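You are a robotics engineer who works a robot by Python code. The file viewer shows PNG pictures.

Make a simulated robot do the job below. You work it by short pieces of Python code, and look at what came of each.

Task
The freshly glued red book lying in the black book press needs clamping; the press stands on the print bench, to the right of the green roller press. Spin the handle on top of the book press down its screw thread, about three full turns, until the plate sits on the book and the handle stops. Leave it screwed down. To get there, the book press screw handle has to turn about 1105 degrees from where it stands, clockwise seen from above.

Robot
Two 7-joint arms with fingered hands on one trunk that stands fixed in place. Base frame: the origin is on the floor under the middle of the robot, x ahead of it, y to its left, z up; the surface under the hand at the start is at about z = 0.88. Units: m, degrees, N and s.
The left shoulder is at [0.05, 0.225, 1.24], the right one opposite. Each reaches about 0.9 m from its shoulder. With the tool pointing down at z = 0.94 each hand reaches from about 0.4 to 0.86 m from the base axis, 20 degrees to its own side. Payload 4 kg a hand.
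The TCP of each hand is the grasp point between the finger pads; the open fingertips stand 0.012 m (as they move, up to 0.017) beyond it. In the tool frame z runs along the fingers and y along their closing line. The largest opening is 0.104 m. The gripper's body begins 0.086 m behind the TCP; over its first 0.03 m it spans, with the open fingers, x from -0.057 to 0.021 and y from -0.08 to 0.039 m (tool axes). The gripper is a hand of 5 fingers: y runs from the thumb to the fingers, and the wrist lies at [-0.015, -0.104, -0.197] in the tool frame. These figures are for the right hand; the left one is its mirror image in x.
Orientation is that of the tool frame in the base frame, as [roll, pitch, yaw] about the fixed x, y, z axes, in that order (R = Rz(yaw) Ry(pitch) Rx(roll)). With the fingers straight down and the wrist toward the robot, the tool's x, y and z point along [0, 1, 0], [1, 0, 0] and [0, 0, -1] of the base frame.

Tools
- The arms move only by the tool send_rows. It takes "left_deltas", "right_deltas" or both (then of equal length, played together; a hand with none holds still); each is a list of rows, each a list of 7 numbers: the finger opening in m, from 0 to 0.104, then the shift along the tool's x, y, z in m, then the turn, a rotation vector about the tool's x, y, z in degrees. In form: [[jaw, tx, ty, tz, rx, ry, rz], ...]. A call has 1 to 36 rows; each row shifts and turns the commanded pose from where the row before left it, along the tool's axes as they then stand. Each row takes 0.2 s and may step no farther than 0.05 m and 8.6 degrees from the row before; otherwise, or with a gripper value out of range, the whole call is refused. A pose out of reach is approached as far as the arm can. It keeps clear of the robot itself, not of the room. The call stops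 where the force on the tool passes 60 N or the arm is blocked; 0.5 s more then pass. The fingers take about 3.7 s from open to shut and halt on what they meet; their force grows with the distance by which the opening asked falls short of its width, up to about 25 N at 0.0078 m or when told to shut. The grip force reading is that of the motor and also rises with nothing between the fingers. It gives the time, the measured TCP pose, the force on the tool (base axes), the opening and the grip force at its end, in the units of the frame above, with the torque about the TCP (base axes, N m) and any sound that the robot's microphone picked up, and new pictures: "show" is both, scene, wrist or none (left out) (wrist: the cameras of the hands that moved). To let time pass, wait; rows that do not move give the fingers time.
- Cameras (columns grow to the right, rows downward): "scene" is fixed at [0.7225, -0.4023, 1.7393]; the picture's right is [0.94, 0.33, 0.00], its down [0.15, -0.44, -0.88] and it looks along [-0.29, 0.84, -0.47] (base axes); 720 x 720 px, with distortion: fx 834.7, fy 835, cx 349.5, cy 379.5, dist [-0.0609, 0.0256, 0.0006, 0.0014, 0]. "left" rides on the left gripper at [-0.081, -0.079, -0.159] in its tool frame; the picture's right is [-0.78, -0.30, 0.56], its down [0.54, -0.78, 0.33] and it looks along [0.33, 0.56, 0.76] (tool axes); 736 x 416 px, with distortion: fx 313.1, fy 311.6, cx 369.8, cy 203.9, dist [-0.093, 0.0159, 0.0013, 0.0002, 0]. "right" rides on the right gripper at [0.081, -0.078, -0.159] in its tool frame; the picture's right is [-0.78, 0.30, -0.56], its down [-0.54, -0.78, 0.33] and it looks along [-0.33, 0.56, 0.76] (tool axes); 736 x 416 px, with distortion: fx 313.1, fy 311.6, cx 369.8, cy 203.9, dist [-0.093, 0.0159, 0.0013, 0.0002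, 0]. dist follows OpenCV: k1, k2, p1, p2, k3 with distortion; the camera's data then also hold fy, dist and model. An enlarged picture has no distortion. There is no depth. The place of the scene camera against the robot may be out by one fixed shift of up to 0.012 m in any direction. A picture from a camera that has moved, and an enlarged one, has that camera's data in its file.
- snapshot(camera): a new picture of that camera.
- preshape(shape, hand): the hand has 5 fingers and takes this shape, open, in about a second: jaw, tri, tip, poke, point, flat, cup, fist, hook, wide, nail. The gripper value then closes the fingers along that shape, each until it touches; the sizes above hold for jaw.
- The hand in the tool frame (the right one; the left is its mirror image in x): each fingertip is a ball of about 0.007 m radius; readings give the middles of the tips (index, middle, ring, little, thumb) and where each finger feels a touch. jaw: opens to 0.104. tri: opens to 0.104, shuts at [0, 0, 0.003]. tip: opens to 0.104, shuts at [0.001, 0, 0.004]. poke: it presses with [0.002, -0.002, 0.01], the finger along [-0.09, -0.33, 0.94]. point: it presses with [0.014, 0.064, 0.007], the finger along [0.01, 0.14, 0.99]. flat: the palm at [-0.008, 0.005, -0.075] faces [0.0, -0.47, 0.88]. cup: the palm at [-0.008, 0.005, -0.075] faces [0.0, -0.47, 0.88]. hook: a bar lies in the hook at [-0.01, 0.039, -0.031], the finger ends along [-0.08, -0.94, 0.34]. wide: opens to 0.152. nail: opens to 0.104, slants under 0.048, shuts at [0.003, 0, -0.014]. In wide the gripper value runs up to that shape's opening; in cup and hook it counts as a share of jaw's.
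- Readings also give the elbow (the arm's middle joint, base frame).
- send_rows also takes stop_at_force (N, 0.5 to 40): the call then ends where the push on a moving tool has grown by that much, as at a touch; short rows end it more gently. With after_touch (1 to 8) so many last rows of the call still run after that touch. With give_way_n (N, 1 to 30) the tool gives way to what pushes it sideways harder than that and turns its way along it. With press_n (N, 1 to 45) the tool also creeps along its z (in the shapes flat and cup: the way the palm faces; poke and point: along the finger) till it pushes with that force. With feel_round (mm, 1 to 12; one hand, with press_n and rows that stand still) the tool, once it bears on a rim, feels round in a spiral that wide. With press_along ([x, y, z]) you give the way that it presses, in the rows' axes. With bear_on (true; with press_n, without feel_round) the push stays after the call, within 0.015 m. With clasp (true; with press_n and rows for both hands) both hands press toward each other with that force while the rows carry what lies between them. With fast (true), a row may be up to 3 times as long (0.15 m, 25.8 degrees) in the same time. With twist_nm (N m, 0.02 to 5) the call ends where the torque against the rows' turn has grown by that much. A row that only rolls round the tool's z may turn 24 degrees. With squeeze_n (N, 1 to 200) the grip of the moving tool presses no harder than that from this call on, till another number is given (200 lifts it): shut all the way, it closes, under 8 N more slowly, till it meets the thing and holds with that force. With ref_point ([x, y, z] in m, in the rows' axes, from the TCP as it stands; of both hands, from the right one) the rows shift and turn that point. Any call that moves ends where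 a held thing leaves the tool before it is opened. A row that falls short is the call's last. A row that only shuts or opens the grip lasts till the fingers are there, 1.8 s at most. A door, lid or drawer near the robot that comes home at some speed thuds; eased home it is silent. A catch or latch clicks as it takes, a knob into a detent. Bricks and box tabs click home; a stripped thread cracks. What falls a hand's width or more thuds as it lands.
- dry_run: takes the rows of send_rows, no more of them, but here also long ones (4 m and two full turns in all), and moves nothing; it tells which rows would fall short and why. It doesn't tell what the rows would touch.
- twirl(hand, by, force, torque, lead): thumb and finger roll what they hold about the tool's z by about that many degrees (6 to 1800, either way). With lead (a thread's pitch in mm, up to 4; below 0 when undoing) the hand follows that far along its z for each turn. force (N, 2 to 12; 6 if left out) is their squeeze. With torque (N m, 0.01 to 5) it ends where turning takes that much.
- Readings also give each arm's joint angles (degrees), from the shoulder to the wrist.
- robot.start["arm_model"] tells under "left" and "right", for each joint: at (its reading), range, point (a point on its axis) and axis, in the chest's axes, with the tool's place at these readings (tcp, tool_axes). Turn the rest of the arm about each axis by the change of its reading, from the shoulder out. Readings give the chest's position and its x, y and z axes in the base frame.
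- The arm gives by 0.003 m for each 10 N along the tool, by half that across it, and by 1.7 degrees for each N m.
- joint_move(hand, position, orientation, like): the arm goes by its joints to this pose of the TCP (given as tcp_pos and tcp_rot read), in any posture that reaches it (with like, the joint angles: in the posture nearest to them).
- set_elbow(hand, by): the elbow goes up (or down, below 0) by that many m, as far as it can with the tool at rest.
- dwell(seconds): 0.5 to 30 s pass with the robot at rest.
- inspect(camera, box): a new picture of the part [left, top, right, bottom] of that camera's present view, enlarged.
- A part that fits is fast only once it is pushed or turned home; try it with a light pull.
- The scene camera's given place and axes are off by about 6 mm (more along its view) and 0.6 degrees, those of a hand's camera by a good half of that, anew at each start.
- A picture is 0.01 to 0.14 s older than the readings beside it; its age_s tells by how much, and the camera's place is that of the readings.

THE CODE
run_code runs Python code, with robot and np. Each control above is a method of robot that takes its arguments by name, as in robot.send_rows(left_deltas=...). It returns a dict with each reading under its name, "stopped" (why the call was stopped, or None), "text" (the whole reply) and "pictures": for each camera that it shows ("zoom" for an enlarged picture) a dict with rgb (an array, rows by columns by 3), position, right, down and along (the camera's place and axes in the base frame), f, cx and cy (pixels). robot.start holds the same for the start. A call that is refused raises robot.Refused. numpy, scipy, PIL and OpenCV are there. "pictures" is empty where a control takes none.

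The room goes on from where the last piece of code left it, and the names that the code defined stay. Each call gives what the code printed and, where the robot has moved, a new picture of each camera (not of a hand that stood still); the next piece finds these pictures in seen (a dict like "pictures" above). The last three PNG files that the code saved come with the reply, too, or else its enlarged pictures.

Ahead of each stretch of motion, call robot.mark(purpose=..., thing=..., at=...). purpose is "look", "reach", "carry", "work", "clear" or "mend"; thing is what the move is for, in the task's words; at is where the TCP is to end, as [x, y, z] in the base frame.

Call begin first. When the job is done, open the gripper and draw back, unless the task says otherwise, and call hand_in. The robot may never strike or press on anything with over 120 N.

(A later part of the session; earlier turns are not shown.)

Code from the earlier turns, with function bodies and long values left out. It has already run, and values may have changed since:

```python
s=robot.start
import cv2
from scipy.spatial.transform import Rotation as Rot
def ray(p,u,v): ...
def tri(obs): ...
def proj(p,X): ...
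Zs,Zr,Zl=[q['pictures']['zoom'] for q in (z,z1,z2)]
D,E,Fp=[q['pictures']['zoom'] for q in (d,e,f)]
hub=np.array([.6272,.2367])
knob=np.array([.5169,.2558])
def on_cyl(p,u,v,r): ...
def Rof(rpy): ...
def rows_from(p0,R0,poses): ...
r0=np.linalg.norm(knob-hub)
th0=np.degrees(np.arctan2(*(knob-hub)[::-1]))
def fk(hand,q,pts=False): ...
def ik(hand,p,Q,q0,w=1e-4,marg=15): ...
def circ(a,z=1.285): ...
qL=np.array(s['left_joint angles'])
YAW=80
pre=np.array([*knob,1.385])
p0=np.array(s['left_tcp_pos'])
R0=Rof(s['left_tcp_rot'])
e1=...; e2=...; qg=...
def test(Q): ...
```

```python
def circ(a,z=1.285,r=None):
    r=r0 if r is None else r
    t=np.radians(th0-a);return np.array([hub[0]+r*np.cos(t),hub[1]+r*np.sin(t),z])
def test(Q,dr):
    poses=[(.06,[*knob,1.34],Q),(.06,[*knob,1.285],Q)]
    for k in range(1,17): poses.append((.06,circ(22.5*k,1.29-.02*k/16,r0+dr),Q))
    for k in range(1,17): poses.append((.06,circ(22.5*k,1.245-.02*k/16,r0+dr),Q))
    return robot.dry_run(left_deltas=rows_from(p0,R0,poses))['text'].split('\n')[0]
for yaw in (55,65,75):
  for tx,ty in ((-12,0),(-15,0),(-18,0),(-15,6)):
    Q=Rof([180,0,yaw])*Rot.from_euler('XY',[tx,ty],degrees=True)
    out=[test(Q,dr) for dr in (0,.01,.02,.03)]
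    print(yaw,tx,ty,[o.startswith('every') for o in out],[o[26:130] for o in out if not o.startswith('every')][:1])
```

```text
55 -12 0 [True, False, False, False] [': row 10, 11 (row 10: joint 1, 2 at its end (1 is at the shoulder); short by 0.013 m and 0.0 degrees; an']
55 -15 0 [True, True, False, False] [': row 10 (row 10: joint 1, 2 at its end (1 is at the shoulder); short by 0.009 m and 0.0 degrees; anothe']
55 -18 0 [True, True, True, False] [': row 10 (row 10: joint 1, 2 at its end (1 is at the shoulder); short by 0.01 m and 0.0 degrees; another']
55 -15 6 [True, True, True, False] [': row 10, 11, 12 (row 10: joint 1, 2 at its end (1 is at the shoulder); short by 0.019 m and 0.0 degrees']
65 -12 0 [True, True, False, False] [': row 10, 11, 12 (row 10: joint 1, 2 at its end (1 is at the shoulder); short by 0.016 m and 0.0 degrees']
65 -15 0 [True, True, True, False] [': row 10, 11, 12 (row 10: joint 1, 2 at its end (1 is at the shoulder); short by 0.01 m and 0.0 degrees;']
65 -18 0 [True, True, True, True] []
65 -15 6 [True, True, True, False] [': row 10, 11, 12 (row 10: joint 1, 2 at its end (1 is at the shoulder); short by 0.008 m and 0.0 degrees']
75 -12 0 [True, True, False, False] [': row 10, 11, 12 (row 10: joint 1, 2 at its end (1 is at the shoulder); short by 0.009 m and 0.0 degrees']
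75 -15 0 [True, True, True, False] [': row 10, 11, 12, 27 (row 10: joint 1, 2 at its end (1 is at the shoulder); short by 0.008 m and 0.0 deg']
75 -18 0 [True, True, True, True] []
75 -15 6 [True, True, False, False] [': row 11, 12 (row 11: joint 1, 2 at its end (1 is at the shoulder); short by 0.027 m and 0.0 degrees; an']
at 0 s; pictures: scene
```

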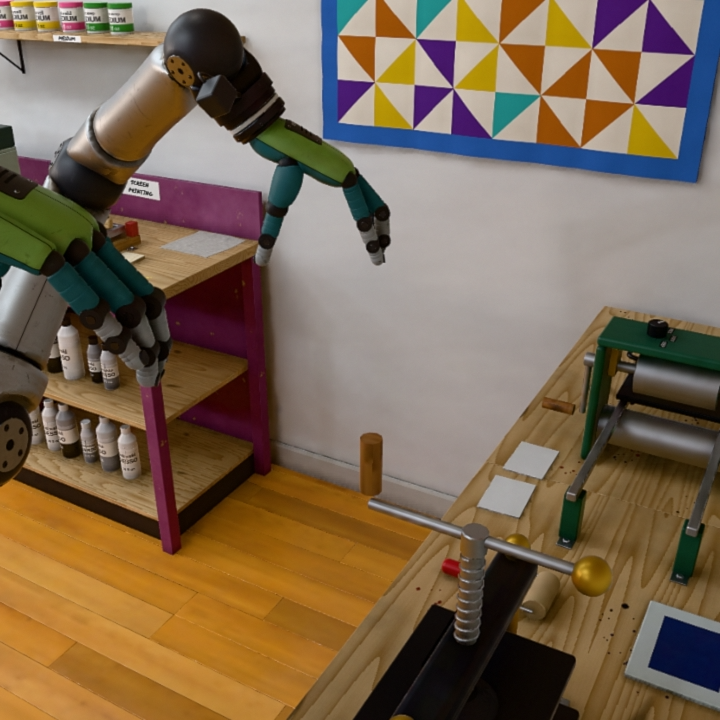

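```python
from scipy.spatial.transform import Slerp
QG=Rof([180,0,67])*Rot.from_euler('X',-15,degrees=True)
cmd={'p':p0.copy(),'R':R0}
def go(poses,**kw):
    rows=rows_from(cmd['p'],cmd['R'],poses)
    r=robot.send_rows(left_deltas=rows,**kw)
    if r['stopped']:
        cmd['p']=np.array(r['left_tcp_pos']);cmd['R']=Rof(r['left_tcp_rot'])
    else:
        cmd['p']=np.array(poses[-1][1],float);cmd['R']=poses[-1][2]
    return r
def show(r): print('\n'.join(l for l in r['text'].split('\n') if not l.startswith(('right_','chest'))))
off=QG.apply([0.0022,0,0.003])   # knob axis between thumb, index and middle tips
pre=np.array([*knob,1.338])-off
sl=Slerp([0,1],Rot.concatenate([R0,QG]))
N=10;poses=[]
for k in range(1,N+1):
    u=k/N;w=u*u*(3-2*u)
    p=p0+(pre-p0)*w;p[2]=p0[2]+(pre[2]-p0[2])*w**1.6
    poses.append((.104+(.066-.104)*u,p,sl(w)))
robot.mark(purpose='reach',thing='book press screw handle',at=(np.array([*knob,1.283])-off).tolist())
r=go(poses);show(r)
```

```text
time_s: 2.5
left_tcp_pos: [0.5151, 0.2537, 1.3406]
left_tcp_rot: [165.1, 0.1, 67.2]
left_force: [-0.3, 0.5, 0.3]
left_ft_torque: [-0.02, 0.0, 0.0]
left_gripper_width: 0.0665
left_grip_force: 0.1
left_shape: jaw
left_fingertips: [[-0.0057, 0.0438, 0.0041], [0.0117, 0.04, 0.0032], [0.0263, 0.0413, -0.0002], [0.0416, 0.0428, -0.0121], [-0.0004, -0.0408, 0.0033]]
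left_joint angles: [-19.4, 120.8, 48.9, 107.2, 110.0, -53.9, 20.6]
left_elbow: [0.1247, 0.5186, 1.4143]
left joints allow a turn about the tool's z of: [130.0, -120.0]
at 2 s; pictures: scene, left
```

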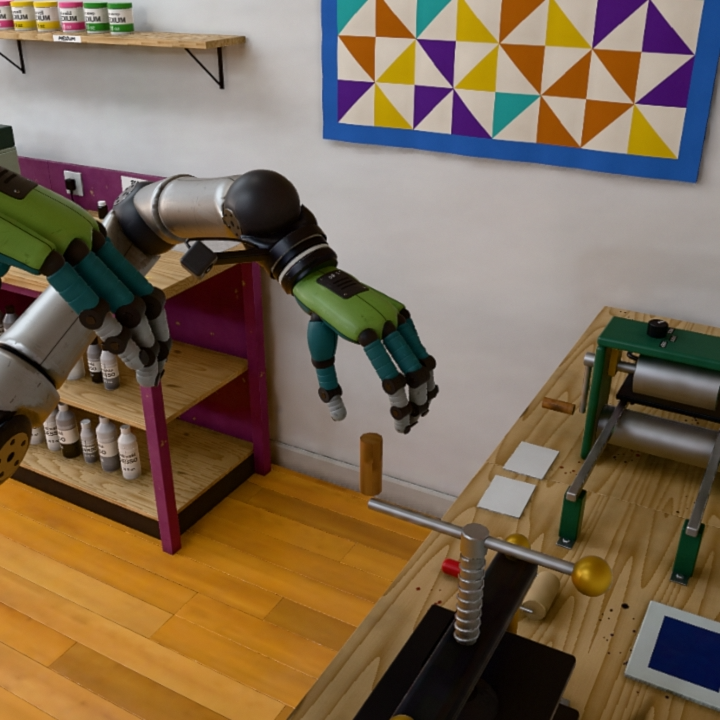

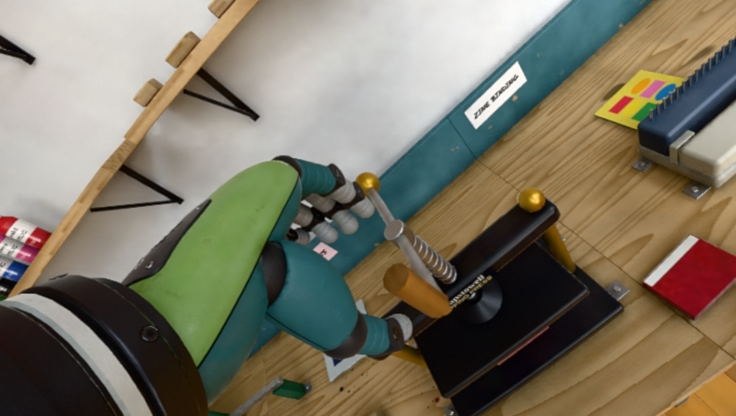

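```python
from PIL import Image,ImageDraw
g=robot.inspect(camera='left',box=[300,165,500,345]);G=g['pictures']['zoom']
h=robot.inspect(camera='scene',box=[305,375,445,515]);H=h['pictures']['zoom']
tips=Rof(r['left_tcp_rot']).apply(r['left_fingertips'])+r['left_tcp_pos']
def overlay(p,pts,name):
    im=Image.fromarray(np.array(p['rgb'],dtype=np.uint8));dr=ImageDraw.Draw(im)
    for X in pts:
        u,v=proj(p,X);print(name,np.round(X,4),round(u,1),round(v,1));dr.line([u-5,v,u+5,v],fill=(255,0,0));dr.line([u,v-5,u,v+5],fill=(255,0,0))
    im.save(name)
pts=list(tips)+[[*knob,1.3105],[*knob,1.2485],[*hub,1.2401],[.7391,.2175,1.2313]]
overlay(G,pts,'g.png');overlay(H,pts,'h.png')
```

```text
g.png [0.5529 0.2316 1.3479] 285.1 87.5
g.png [0.556  0.2492 1.3478] 244.7 125.3
g.png [0.562  0.2625 1.3514] 203.1 142.4
g.png [0.5665 0.2773 1.3632] 142.0 152.9
g.png [0.4794 0.2683 1.3269] 365.0 363.4
g.png [0.5169 0.2558 1.3105] 359.0 259.3
g.png [0.5169 0.2558 1.2485] 456.3 324.6
g.png [0.6272 0.2367 1.2401] 351.7 148.6
g.png [0.7391 0.2175 1.2313] 291.2 47.1
h.png [0.5529 0.2316 1.3479] 494.3 248.1
h.png [0.556  0.2492 1.3478] 537.8 204.5
h.png [0.562  0.2625 1.3514] 589.7 158.2
h.png [0.5665 0.2773 1.3632] 636.2 68.6
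h.png [0.4794 0.2683 1.3269] 175.1 185.1
h.png [0.5169 0.2558 1.3105] 340.4 324.2
h.png [0.5169 0.2558 1.2485] 336.5 593.9
h.png [0.6272 0.2367 1.2401] 870.9 802.0
h.png [0.7391 0.2175 1.2313] 1476.9 1038.6
at 2 s; pictures: g.png, h.png
```

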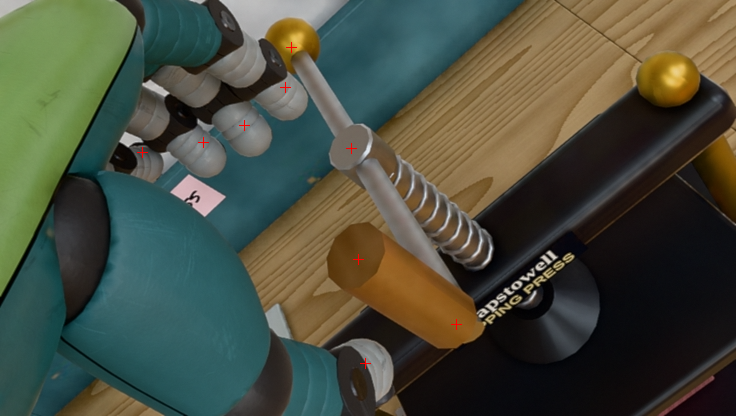

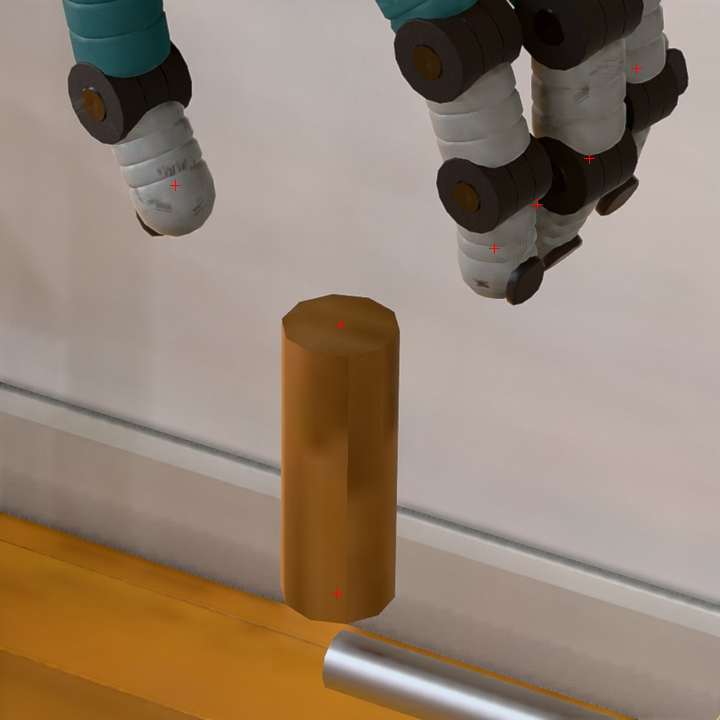

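```python
Xk,e_=tri([(G,357,255-5),(H,340-2,324-12)]);print(Xk,e_)
Xk0,e_=tri([(G,357,255),(H,340,324)]);print(Xk0,e_)
print('hub',tri([(G,350,148),(D,358,83)]),'ball',tri([(G,293,45),(Zs,585,393)]))
kg=Xk[:2]
assert np.linalg.norm(kg-knob)<.005
grasp=np.array([*kg,1.283])-off
st=cmd['p'].copy();poses=[];N=6
for k in range(1,N+1):
    u=k/N;w=u*u*(3-2*u)
    poses.append((.066+(.040-.066)*u,st+(grasp-st)*w,QG))
poses.append((0,grasp,QG));poses+= [(0,grasp,QG)]*2
robot.mark(purpose='reach',thing='book press screw handle',at=grasp.tolist())
r=go(poses);show(r)
g=robot.inspect(camera='left',box=[280,165,480,345]);h=robot.inspect(camera='scene',box=[305,395,445,535])
```

```text
[0.51689341 0.25384519 1.3141907 ] [0.0002, 0.0002]
[0.51738628 0.25496583 1.31143626] [0.0004, 0.0004]
hub (array([0.62817352, 0.2369213 , 1.23999092]), [0.0002, 0.0002]) ball (array([0.73954175, 0.21614284, 1.23172686]), [0.0007, 0.0007])
time_s: 6.2
left_tcp_pos: [0.5148, 0.2524, 1.2859]
left_tcp_rot: [165.3, 0.3, 67.2]
left_force: [-1.6, -0.6, -0.4]
left_mean force: [-1.33, -0.43, -0.06]
left_ft_torque: [0.03, 0.07, 0.01]
left_gripper_width: 0.0129
left_grip_force: 25.3
left_shape: jaw
left_fingertips: [[-0.0057, 0.0136, 0.0039], [0.0106, 0.0142, 0.0042], [0.0272, 0.0097, -0.0003], [0.0429, 0.0104, -0.012], [-0.0002, -0.0151, 0.0028]]
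left_touch: [[-0.0037, 0.0115, 0.0025], [0.009, 0.0109, 0.0026], -, -, [0.0009, -0.0093, 0.004]]
left_joint angles: [-20.9, 117.8, 44.6, 113.9, 102.9, -48.5, 25.2]
left_elbow: [0.1293, 0.5281, 1.4002]
left joints allow a turn about the tool's z of: [150.0, -130.0]
at 6 s; pictures: scene, left, 097_zoom.png, 098_zoom.png
```

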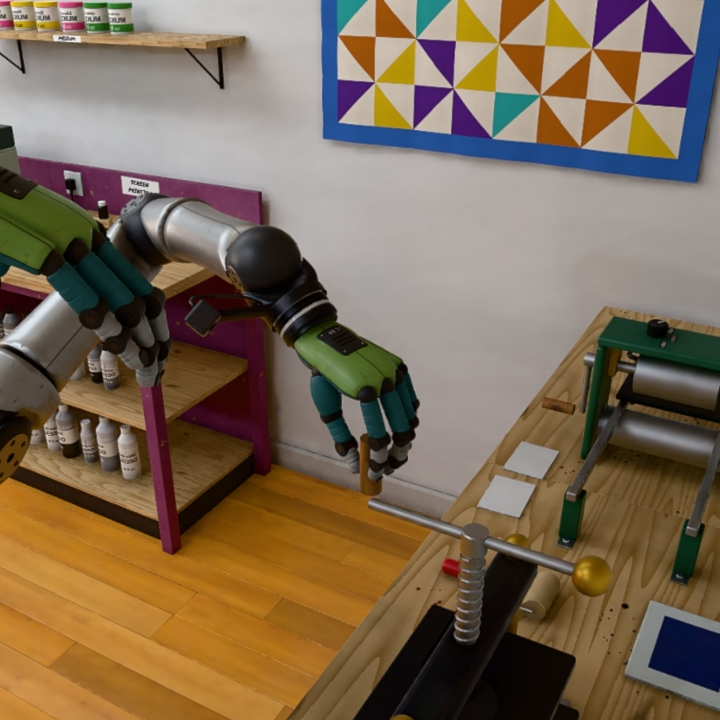

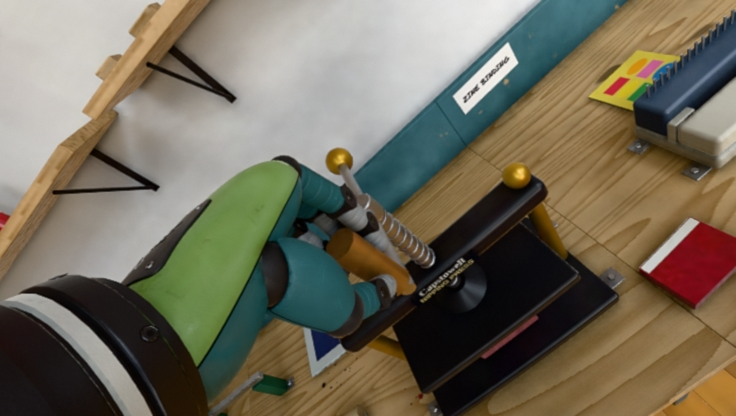

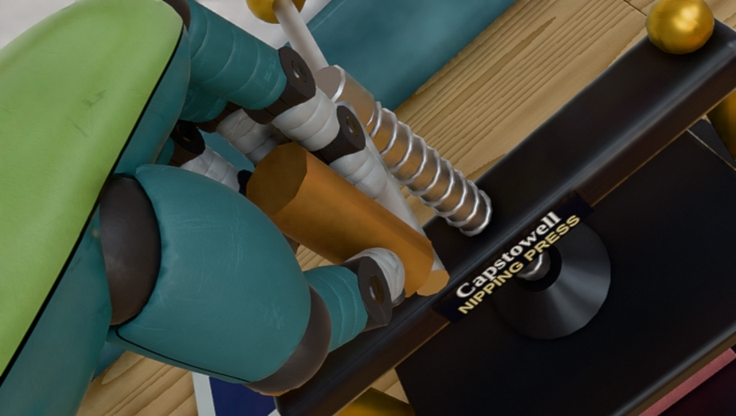

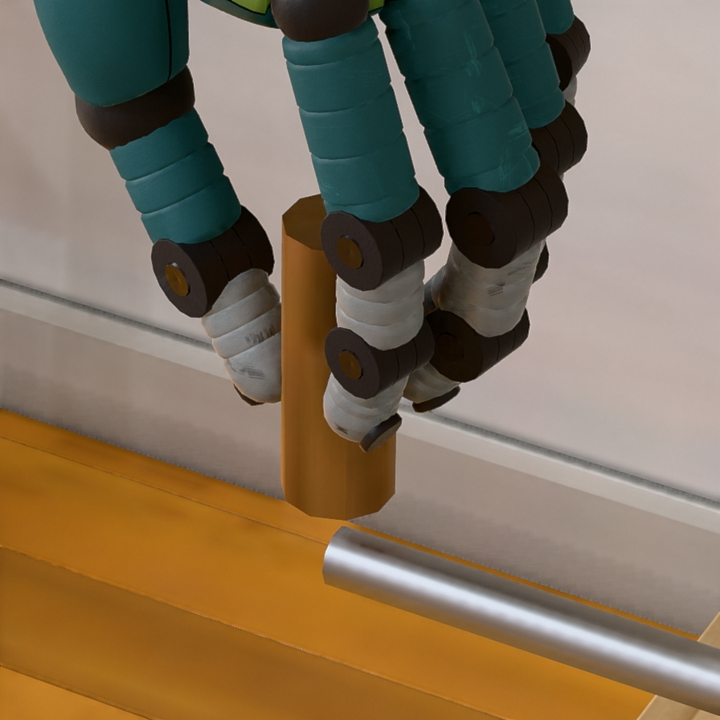

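```python
RR=.1122;TH=170.2;LEAD=.013
cen=grasp[:2]-RR*np.array([np.cos(np.radians(TH)),np.sin(np.radians(TH))])
Z0=grasp[2];ang=0.
def cp(a):
    t=np.radians(TH-a);return np.array([cen[0]+RR*np.cos(t),cen[1]+RR*np.sin(t),Z0-LEAD*a/360])
log=[]
def report(r):
    p=np.array(r['left_tcp_pos']);v=p[:2]-cen;er=v/np.linalg.norm(v);et=np.array([er[1],-er[0]])
    am=TH-np.degrees(np.arctan2(v[1],v[0]));am+=360*round((ang-am)/360)
    f=np.array(r.get('left_mean force',r['left_force']))
    print('cmd',ang,'meas',round(am,1),'rad',round(np.linalg.norm(v),4),'err',(p-cmd['p']).round(4),'Frad',round(f[:2]@er,1),'Ftan',round(f[:2]@et,1),'Fz',f[2])
    log.append((ang,am,p,f));return am
def crank(steps,**kw):
    global ang
    A_=ang+np.cumsum(steps);d0=cmd['p']-cp(ang)
    poses=[(0,cp(a)+d0*max(0,1-(i+1)/4),QG) for i,a in enumerate(A_)]
    dr=robot.dry_run(left_deltas=rows_from(cmd['p'],cmd['R'],poses))['text'].split('\n')[0]
    assert dr.startswith('every'),dr
    robot.mark(purpose='work',thing='book press screw handle',at=poses[-1][1].tolist())
    r=go(poses,**kw);ang=float(A_[-1]);show(r);am=report(r)
    if r['stopped']: ang=am
    return r
r=crank([3,6,8,8,8,8,8,8,8,8,8,6,3])
d2=robot.inspect(camera='scene',box=[405,515,545,655])
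```

```text
time_s: 9.3
left_tcp_pos: [0.6414, 0.3319, 1.2823]
left_tcp_rot: [165.3, 0.4, 65.7]
left_force: [-7.5, -23.7, -1.0]
left_ft_torque: [-0.07, 0.08, -0.33]
left_gripper_width: 0.0066
left_grip_force: 25.2
left_shape: jaw
left_fingertips: [[-0.0028, 0.005, 0.0018], [0.0126, 0.0202, 0.0067], [0.0273, 0.0068, 0.0008], [0.0423, 0.007, -0.0129], [-0.0017, -0.003, -0.0001]]
left_touch: [[0.0014, 0.0129, -0.0108], [0.0128, 0.0153, 0.0064], [0.0225, 0.0063, 0.0009], -, -]
left_joint angles: [-40.4, 124.9, 50.8, 82.5, 120.8, -46.0, -6.3]
left_elbow: [0.1949, 0.5046, 1.3925]
left joints allow a turn about the tool's z of: [70.0, -120.0]
cmd 90.0 meas 89.1 rad 0.1001 err [-0.0036 -0.0117 -0.0003] Frad -24.6 Ftan -3.7 Fz -1.0
at 9 s; pictures: scene, left, 102_zoom.png
```

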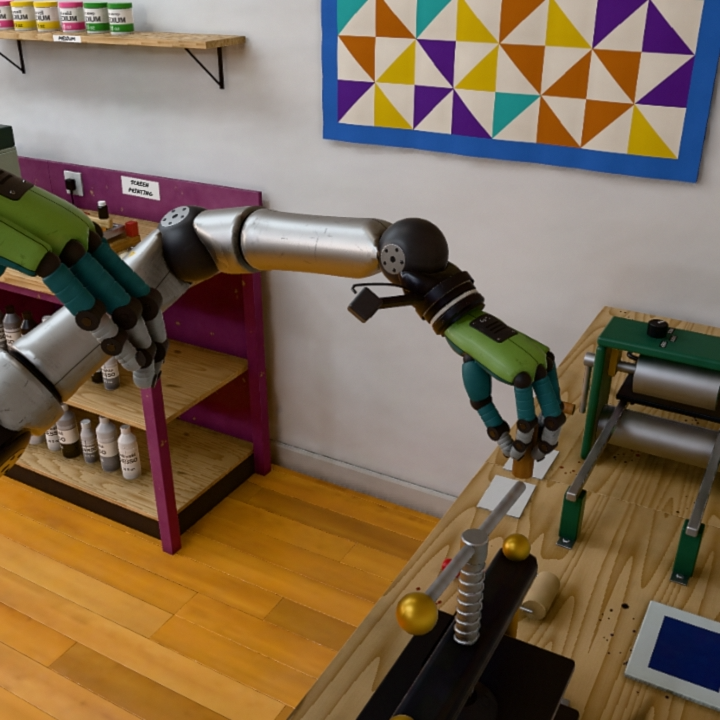

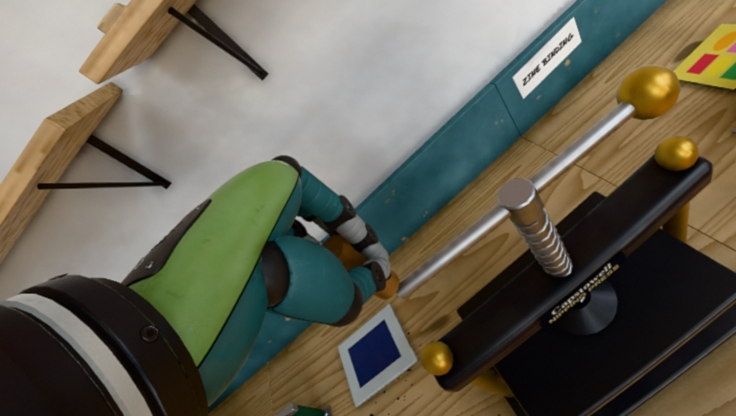

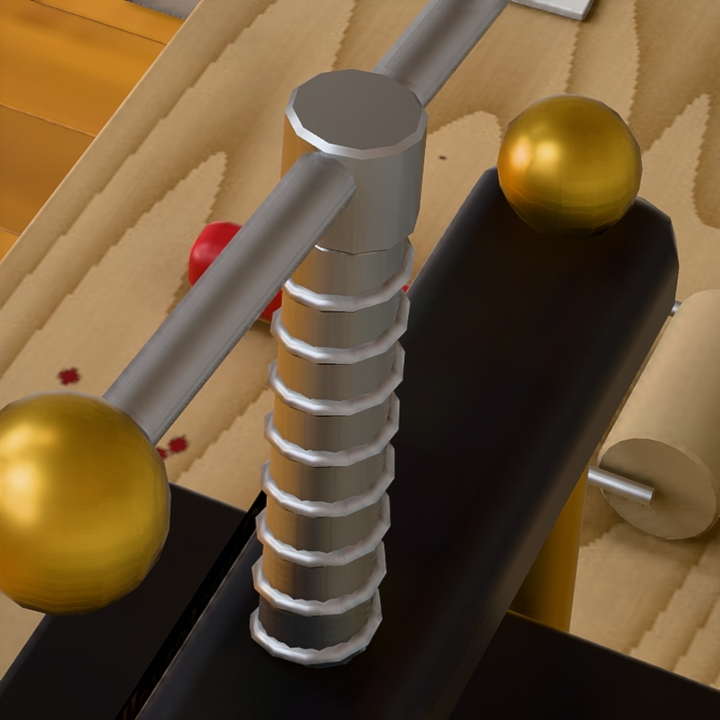

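```python
h2=robot.inspect(camera='scene',box=[460,390,580,510])
g2=robot.inspect(camera='left',box=[280,200,440,330])
k2=robot.inspect(camera='right',box=[190,10,330,130])
D2=d2['pictures']['zoom']
def z_on_axis(p,u,v,xy):
    o,dd=ray(p,u,v);t=((np.array(xy)-o[:2])@dd[:2])/(dd[:2]@dd[:2]);return o+t*dd
print(z_on_axis(D,358,83,hub),z_on_axis(D2,356,111,hub))
```

```text
[0.62804165 0.23682439 1.23982087] [0.62812823 0.23683706 1.23322375]
at 9 s; pictures: 104_zoom.png, 105_zoom.png, 106_zoom.png
```

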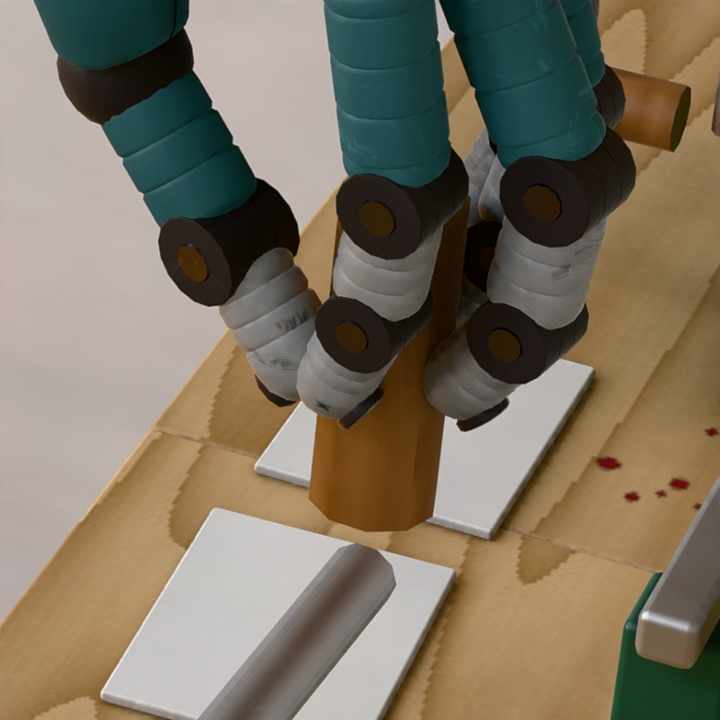

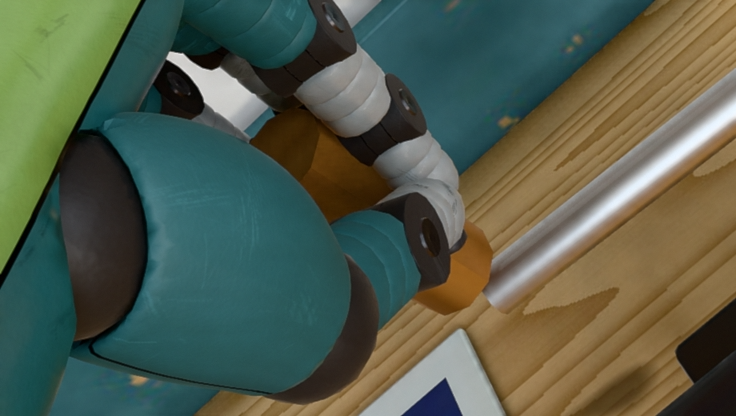

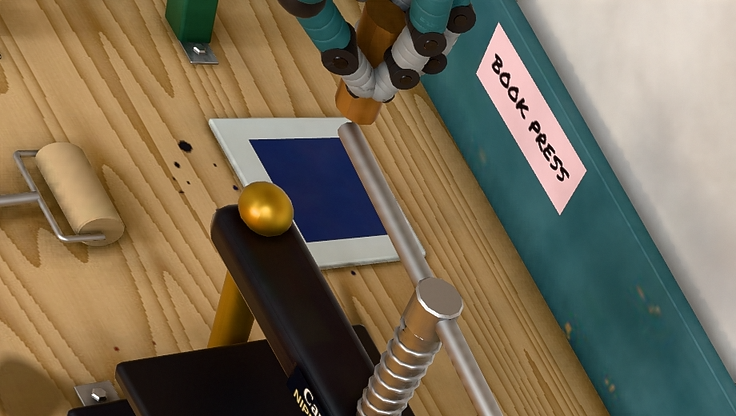

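```python
H1=h['pictures']['zoom'];H2=h2['pictures']['zoom']
def crop(p,box,k=5):
    im=Image.fromarray(np.array(p['rgb'],dtype=np.uint8)).crop(box);return im.resize((im.width*k,im.height*k),Image.BICUBIC)
ims=[crop(H,(270,540,410,690),4),crop(H1,(270,437,410,587),4),crop(H2,(300,450,450,600),4)]
W=Image.new('RGB',(sum(i.width for i in ims),600));x=0
for i in ims: W.paste(i,(x,0));x+=i.width
W.save('cmp.png')
ims=[crop(H,(270,280,410,640),2),crop(H1,(270,177,410,537),2),crop(H2,(300,180,480,540),2)]
W=Image.new('RGB',(sum(i.width for i in ims),720));x=0
for i in ims: W.paste(i,(x,0));x+=i.width
W=Image.fromarray(np.clip((np.array(W).astype(float)-[60,25,0])*2.4,0,255).astype(np.uint8));W.save('cmp2.png')
```

```text
at 9 s; pictures: cmp.png, cmp2.png
```

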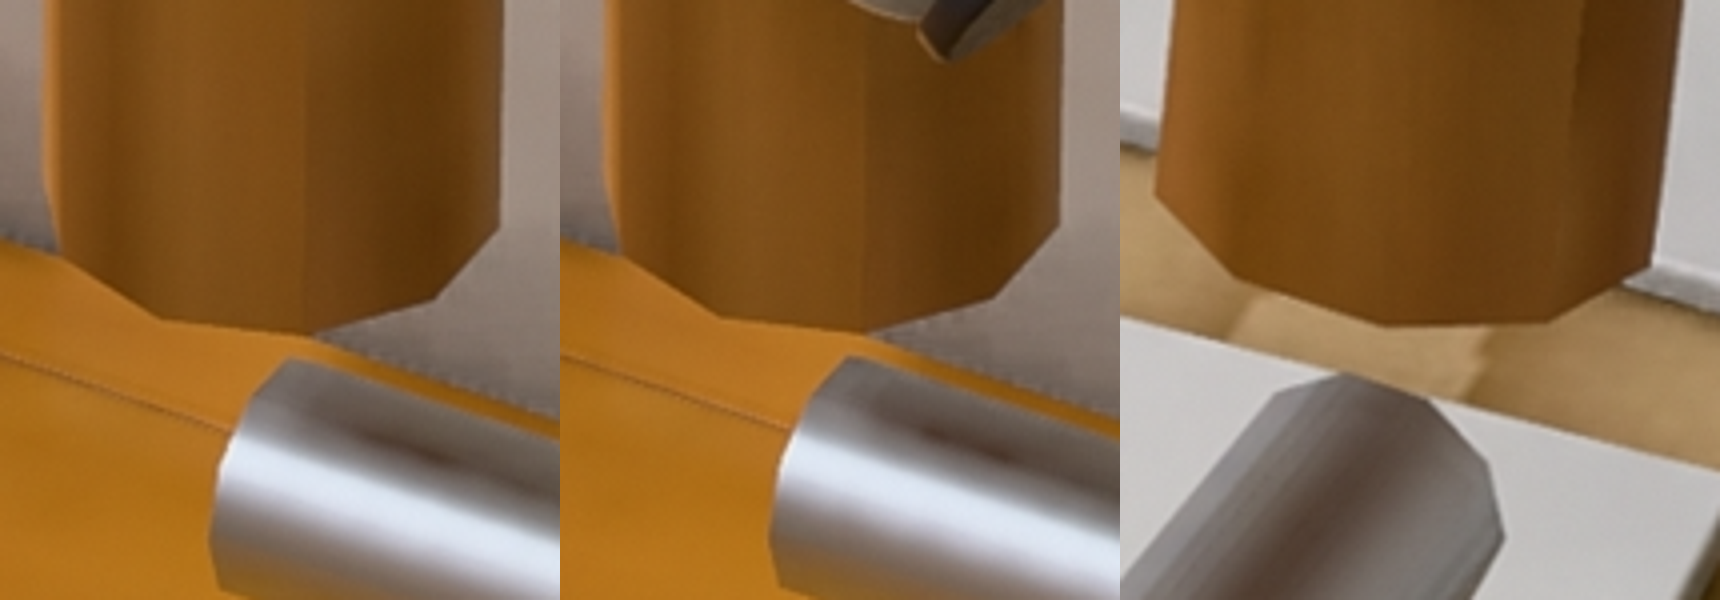

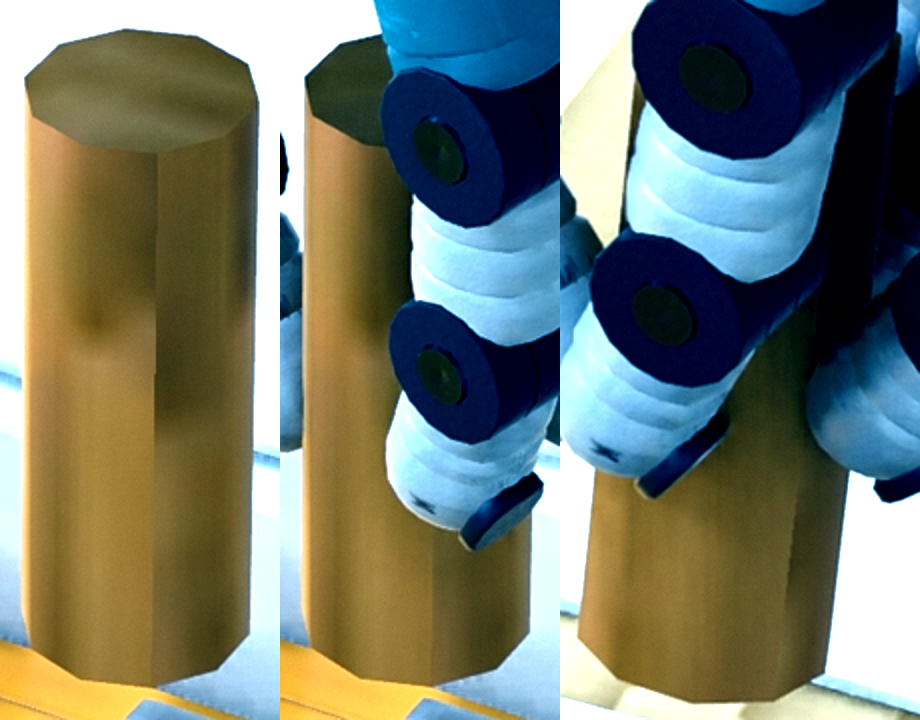

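```python
def onz(p,u,v,z):
    o,dd=ray(p,u,v);return o+dd*(z-o[2])/dd[2]
def facet(p,uv,z):
    P=np.array([onz(p,u,v,z)[:2] for u,v in uv]);zc=P[:,0]+1j*P[:,1]
    M=np.c_[np.ones(len(P)),np.exp(1j*np.radians(36*np.arange(len(P))))]
    c,w=np.linalg.lstsq(M,zc,rcond=None)[0]
    return np.round([c.real,c.imag],4),round(abs(w),4),(np.degrees(np.angle(w))+36*np.arange(len(P))).round(1),round(np.degrees(np.angle(hub[0]+1j*hub[1]-c)),1)
print(facet(H,[(270+x/4,540+y/4) for x,y in[(62,255),(165,319),(305,336),(435,298),(499,225)]],1.2485))
print(facet(H2,[(300+(x-1120)/4,450+y/4) for x,y in[(1155,192),(1232,275),(1385,327),(1548,323),(1652,264)]],1.242))
t1=robot.inspect(camera='left',box=[315,222,375,268])['pictures']['zoom']
G1=g['pictures']['zoom']
def topview(p,c,z,n=400,half=.014):
    xs=np.linspace(half,-half,n);X,Y=np.meshgrid(xs,xs,indexing='ij')
    Pw=np.stack([c[0]+X,c[1]+Y,np.full_like(X,z)],-1)-p['position']
    w=Pw@p['along'];u=p['f']*(Pw@p['right'])/w+p['cx'];v=p['f']*(Pw@p['down'])/w+p['cy']
    im=cv2.remap(np.array(p['rgb'],dtype=np.uint8),u.astype('f4'),v.astype('f4'),cv2.INTER_CUBIC)[...,0].astype(float)
    im=cv2.GaussianBlur(im,(0,0),3);m=np.median(im[n//3:2*n//3,n//3:2*n//3])
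    return np.clip(128+(im/m-1)*700,0,255).astype(np.uint8)
Image.fromarray(np.hstack([topview(H,knob,1.3105),topview(G,knob,1.3115),topview(G1,knob,1.3115),topview(t1,(.6465,.3468),1.305)])).save('top.png')
```

```text
(array([0.5168, 0.2572]), np.float64(0.0113), array([-135.9,  -99.9,  -63.9,  -27.9,    8.1]), np.float64(-10.5))
(array([0.6558, 0.3468]), np.float64(0.0114), array([-158.2, -122.2,  -86.2,  -50.2,  -14.2]), np.float64(-104.5))
at 9 s; pictures: top.png
```

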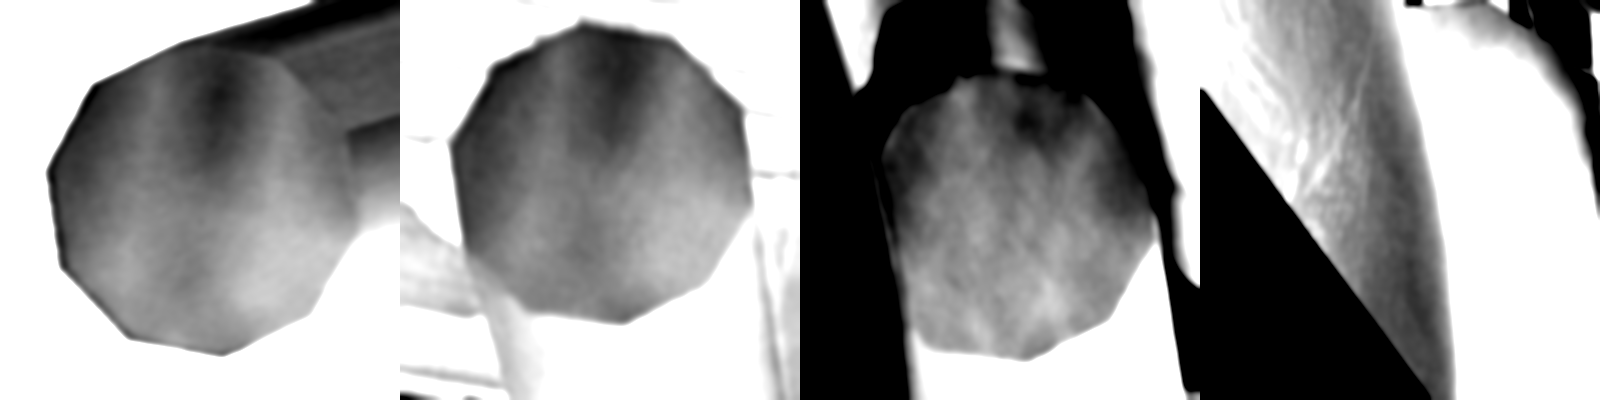

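```python
hubc=np.array([.6279,.2357]);ZBAR0=1.2315;LEAD=.0255;RT=.080
THUMB=np.array([0.0002,-0.0588,0.0017])
BAR0=-10.0   # direction of the ball end at the start
DEL=np.degrees(np.arcsin(.0155/RT))
def tp(a,Q,r=RT):
    t=np.radians(BAR0-a+DEL)
    return np.array([hubc[0]+r*np.cos(t),hubc[1]+r*np.sin(t),ZBAR0-LEAD*a/360-.008])-Q.apply(THUMB)
for yaw in (60,67,75):
  for tx in (-15,-20,-23):
    Q=Rof([180,0,yaw])*Rot.from_euler('X',tx,degrees=True);out=[]
    for dr_ in (0,.015,.03):
        poses=[(.104,cmd['p']+[0,0,.06],QG),(.104,tp(84,Q)+[0,0,.05],Q)]
        poses+=[(.104,tp(a_,Q,RT+dr_),Q) for a_ in list(np.arange(84,445,22.5))+list(np.arange(826,1130,22.5))]
        out.append(robot.dry_run(left_deltas=rows_from(cmd['p'],cmd['R'],poses))['text'].split('\n')[0])
    print(yaw,tx,[o.startswith('every') for o in out],[o[26:140] for o in out if not o.startswith('every')][:1])
Q=Rof([180,0,67])*Rot.from_euler('X',-20,degrees=True)
for n,v in dict(index=[-.0065,.0575,.003],little=[.043,.0575,-.019],wrist=[.015,-.104,-.197],cam=[-.081,-.079,-.159]).items():
    w=Q.apply(np.array(v)-THUMB);print(n,'horiz',np.linalg.norm(w[:2]).round(3),'up',w[2].round(3))
```

```text
60 -15 [True, False, False] [': row 16, 17, 32, 33 (row 16: joint 1, 2 at its end (1 is at the shoulder); short by 0.025 m and 0.0 degrees; anot']
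60 -20 [True, True, False] [': row 16, 17, 32, 33 (row 16: joint 1, 2 at its end (1 is at the shoulder); short by 0.022 m and 0.0 degrees; anot']
60 -23 [True, True, True] []
67 -15 [True, False, False] [': row 16, 17, 32, 33 (row 16: joint 1, 2 at its end (1 is at the shoulder); short by 0.013 m and 0.0 degrees; anot']
67 -20 [True, True, False] [': row 16, 17, 32, 33 (row 16: joint 1, 2 at its end (1 is at the shoulder); short by 0.011 m and 0.0 degrees; anot']
67 -23 [True, True, True] []
75 -15 [True, False, False] [': row 16, 17, 32, 33 (row 16: joint 1, 2 at its end (1 is at the shoulder); short by 0.013 m and 0.0 degrees; anot']
75 -20 [True, True, False] [': row 16, 17, 32, 33 (row 16: joint 1, 2 at its end (1 is at the shoulder); short by 0.011 m and 0.0 degrees; anot']
75 -23 [True, True, True] []
index horiz 0.11 up 0.039
little horiz 0.111 up 0.059
wrist horiz 0.111 up 0.171
cam horiz 0.11 up 0.144
at 9 s; pictures: scene
```

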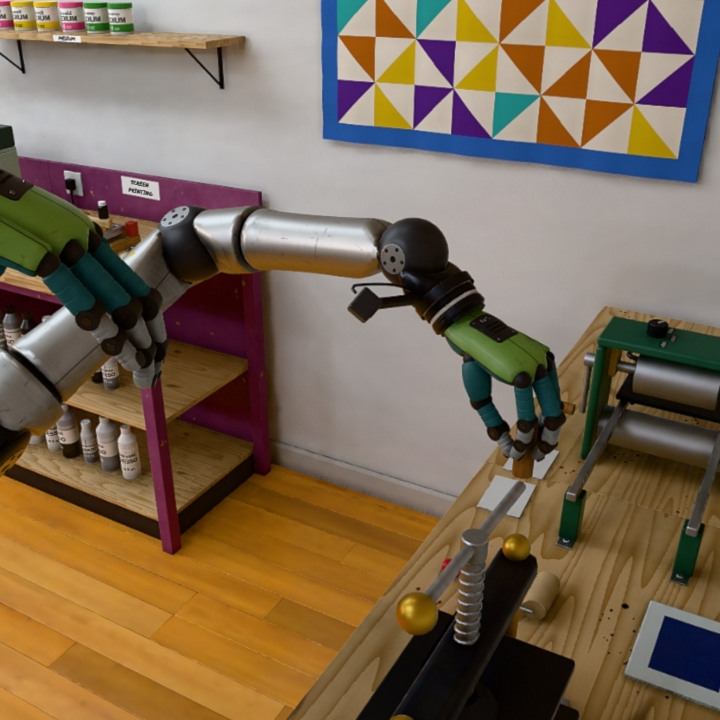

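```python
st=cmd['p'].copy();sh=np.array([-.002,-.008,0])
robot.mark(purpose='mend',thing='book press screw handle',at=(st+sh).tolist())
r=go([(.02,st+sh*.5,QG),(.03,st+sh,QG),(.066,st+sh,QG)]);show(r);print(cmd['p'])
h3=robot.inspect(camera='scene',box=[380,380,640,640])
```

```text
time_s: 11.4
left_tcp_pos: [0.6426, 0.3355, 1.2842]
left_tcp_rot: [164.9, -0.1, 67.0]
left_force: [-0.5, 0.4, -0.2]
left_ft_torque: [-0.03, -0.05, 0.02]
left_gripper_width: 0.0649
left_grip_force: 0.1
left_shape: jaw
left_fingertips: [[-0.0053, 0.0401, 0.0042], [0.0108, 0.0404, 0.0041], [0.0278, 0.0411, 0.0], [0.0423, 0.0392, -0.0105], [0.0002, -0.041, 0.0033]]
left_joint angles: [-39.6, 125.0, 50.0, 83.0, 119.3, -45.4, -4.6]
left_elbow: [0.1955, 0.5026, 1.3961]
left joints allow a turn about the tool's z of: [80.0, -120.0]
[0.64297934 0.33558872 1.28264778]
at 11 s; pictures: scene, left, 137_zoom.png
```

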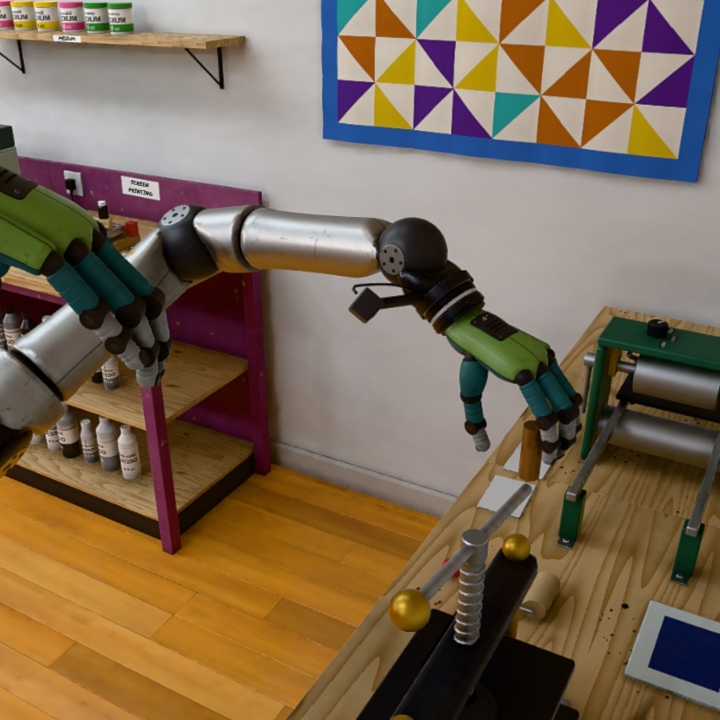

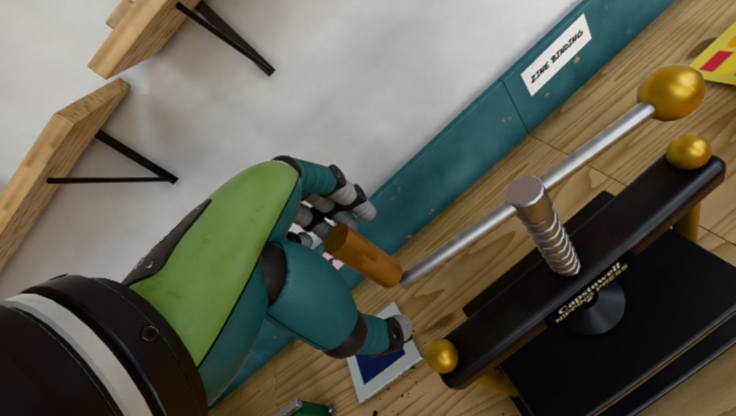

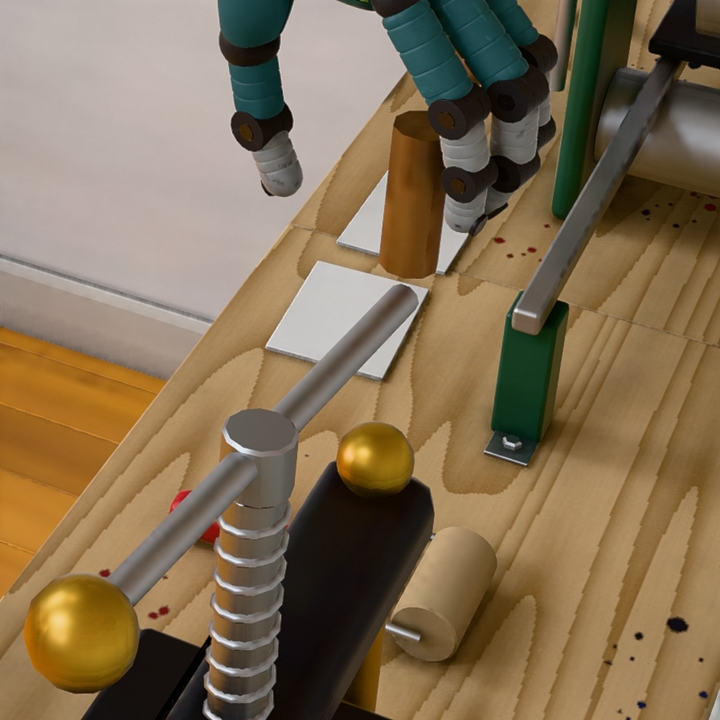

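```python
H3=h3['pictures']['zoom'];L=seen['left']
ball,e_=tri([(H3,82,633),(L,671,93)]);ht,e2=tri([(H3,259,431),(L,525,191)]);kt,e3=tri([(H3,418,125),(L,335,238)])
print(ball,e_,ht,e2,kt,e3)
a_now=BAR0-np.degrees(np.arctan2(*(ball-kt)[1::-1]));print('turned',a_now)
QT=Rof([180,0,67])*Rot.from_euler('X',-21,degrees=True)
a_start=round(a_now-8)
P0=cmd['p'].copy();P3=tp(a_start,QT);P1=P0+[-.012,-.03,.05];P2=P3+[0,0,.10]
sl=Slerp([0,1],Rot.concatenate([QG,QT]));N=13;poses=[]
for k in range(1,N+1):
    u=k/N;w=.35*u+.65*u*u*(3-2*u)
    p=(1-w)**3*P0+3*(1-w)**2*w*P1+3*(1-w)*w*w*P2+w**3*P3;j=min(.104,.066+.006*k);Q=sl(min(1,w*1.3))
    poses.append((j,p,Q));y=j/2+.007
    print(k,'thumb',(p+Q.apply([0,-y,.002])).round(3),'ring',(p+Q.apply([.028,y,0])).round(3),'little',(p+Q.apply([.043,y,-.012])).round(3))
print(robot.dry_run(left_deltas=rows_from(cmd['p'],cmd['R'],poses))['text'])
```

```text
[0.59469499 0.1285182  1.22589885] [0.0007, 0.0007] [0.62800054 0.235899   1.23360272] [0.0001, 0.0001] [0.66054535 0.34204501 1.3038092 ] [0.0002, 0.0002]
turned 97.13944191823352
1 thumb [0.604 0.348 1.275] ring [0.691 0.341 1.299] little [0.694 0.356 1.311]
2 thumb [0.601 0.341 1.281] ring [0.693 0.332 1.308] little [0.696 0.347 1.32 ]
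3 thumb [0.599 0.328 1.288] ring [0.696 0.317 1.318] little [0.699 0.332 1.329]
4 thumb [0.599 0.31  1.294] ring [0.701 0.297 1.327] little [0.703 0.312 1.338]
5 thumb [0.601 0.286 1.298] ring [0.707 0.271 1.333] little [0.71  0.286 1.345]
6 thumb [0.604 0.259 1.298] ring [0.716 0.242 1.337] little [0.718 0.258 1.348]
7 thumb [0.61  0.231 1.294] ring [0.723 0.214 1.335] little [0.725 0.229 1.346]
8 thumb [0.617 0.205 1.286] ring [0.729 0.188 1.328] little [0.731 0.203 1.34 ]
9 thumb [0.623 0.184 1.274] ring [0.735 0.167 1.317] little [0.737 0.182 1.329]
10 thumb [0.627 0.169 1.259] ring [0.739 0.152 1.303] little [0.741 0.167 1.314]
11 thumb [0.63  0.16  1.243] ring [0.741 0.143 1.287] little [0.743 0.158 1.298]
12 thumb [0.631 0.156 1.228] ring [0.742 0.139 1.272] little [0.744 0.155 1.283]
13 thumb [0.631 0.156 1.217] ring [0.742 0.139 1.261] little [0.744 0.154 1.272]
every row is in reach
left fingertips at the last pose, as now bent (base frame): [[0.714, 0.114, 1.251], [0.721, 0.13, 1.251], [0.727, 0.145, 1.255], [0.727, 0.161, 1.265], [0.647, 0.149, 1.223]]
at 11 s; pictures: scene
```

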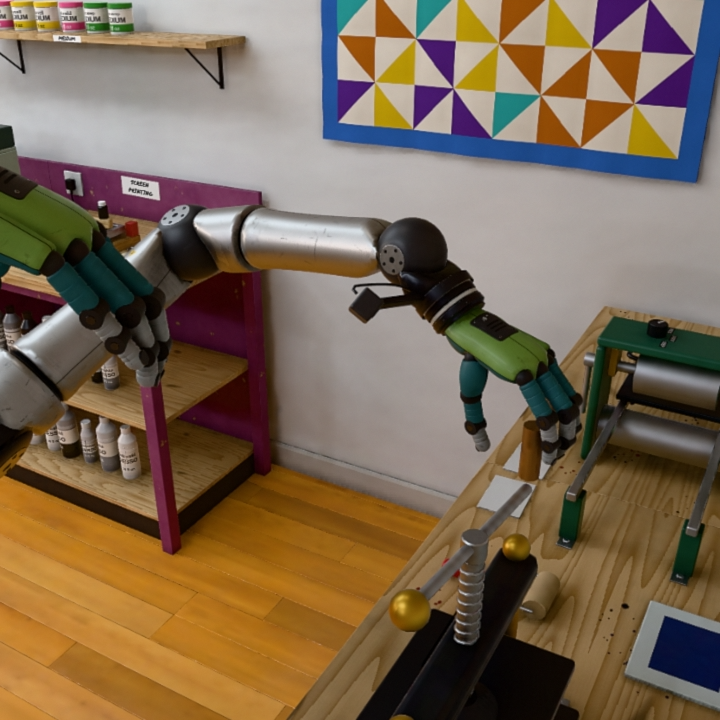

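```python
robot.mark(purpose='reach',thing='book press screw handle',at=P3.tolist())
r=go(poses);show(r);print(cmd['p'])
h4=robot.inspect(camera='scene',box=[380,460,620,700])
k4=robot.inspect(camera='right',box=[220,30,380,190])
```

```text
time_s: 14.5
left_tcp_pos: [0.6808, 0.1338, 1.2394]
left_tcp_rot: [158.8, 0.2, 67.0]
left_force: [0.1, 0.5, 0.4]
left_ft_torque: [0.0, -0.02, -0.01]
left_gripper_width: 0.102
left_grip_force: 0.1
left_shape: jaw
left_fingertips: [[-0.0059, 0.0582, 0.0025], [0.0108, 0.0591, 0.0036], [0.0281, 0.0602, 0.0007], [0.0421, 0.0536, -0.0168], [0.0003, -0.0595, 0.0022]]
left_joint angles: [-47.9, 143.9, 52.3, 91.5, 88.7, -28.5, 41.1]
left_elbow: [0.2771, 0.4186, 1.4256]
left joints allow a turn about the tool's z of: [0.0, -40.0]
[0.68082329 0.1343624  1.23985496]
at 14 s; pictures: scene, left, 142_zoom.png, 143_zoom.png
```

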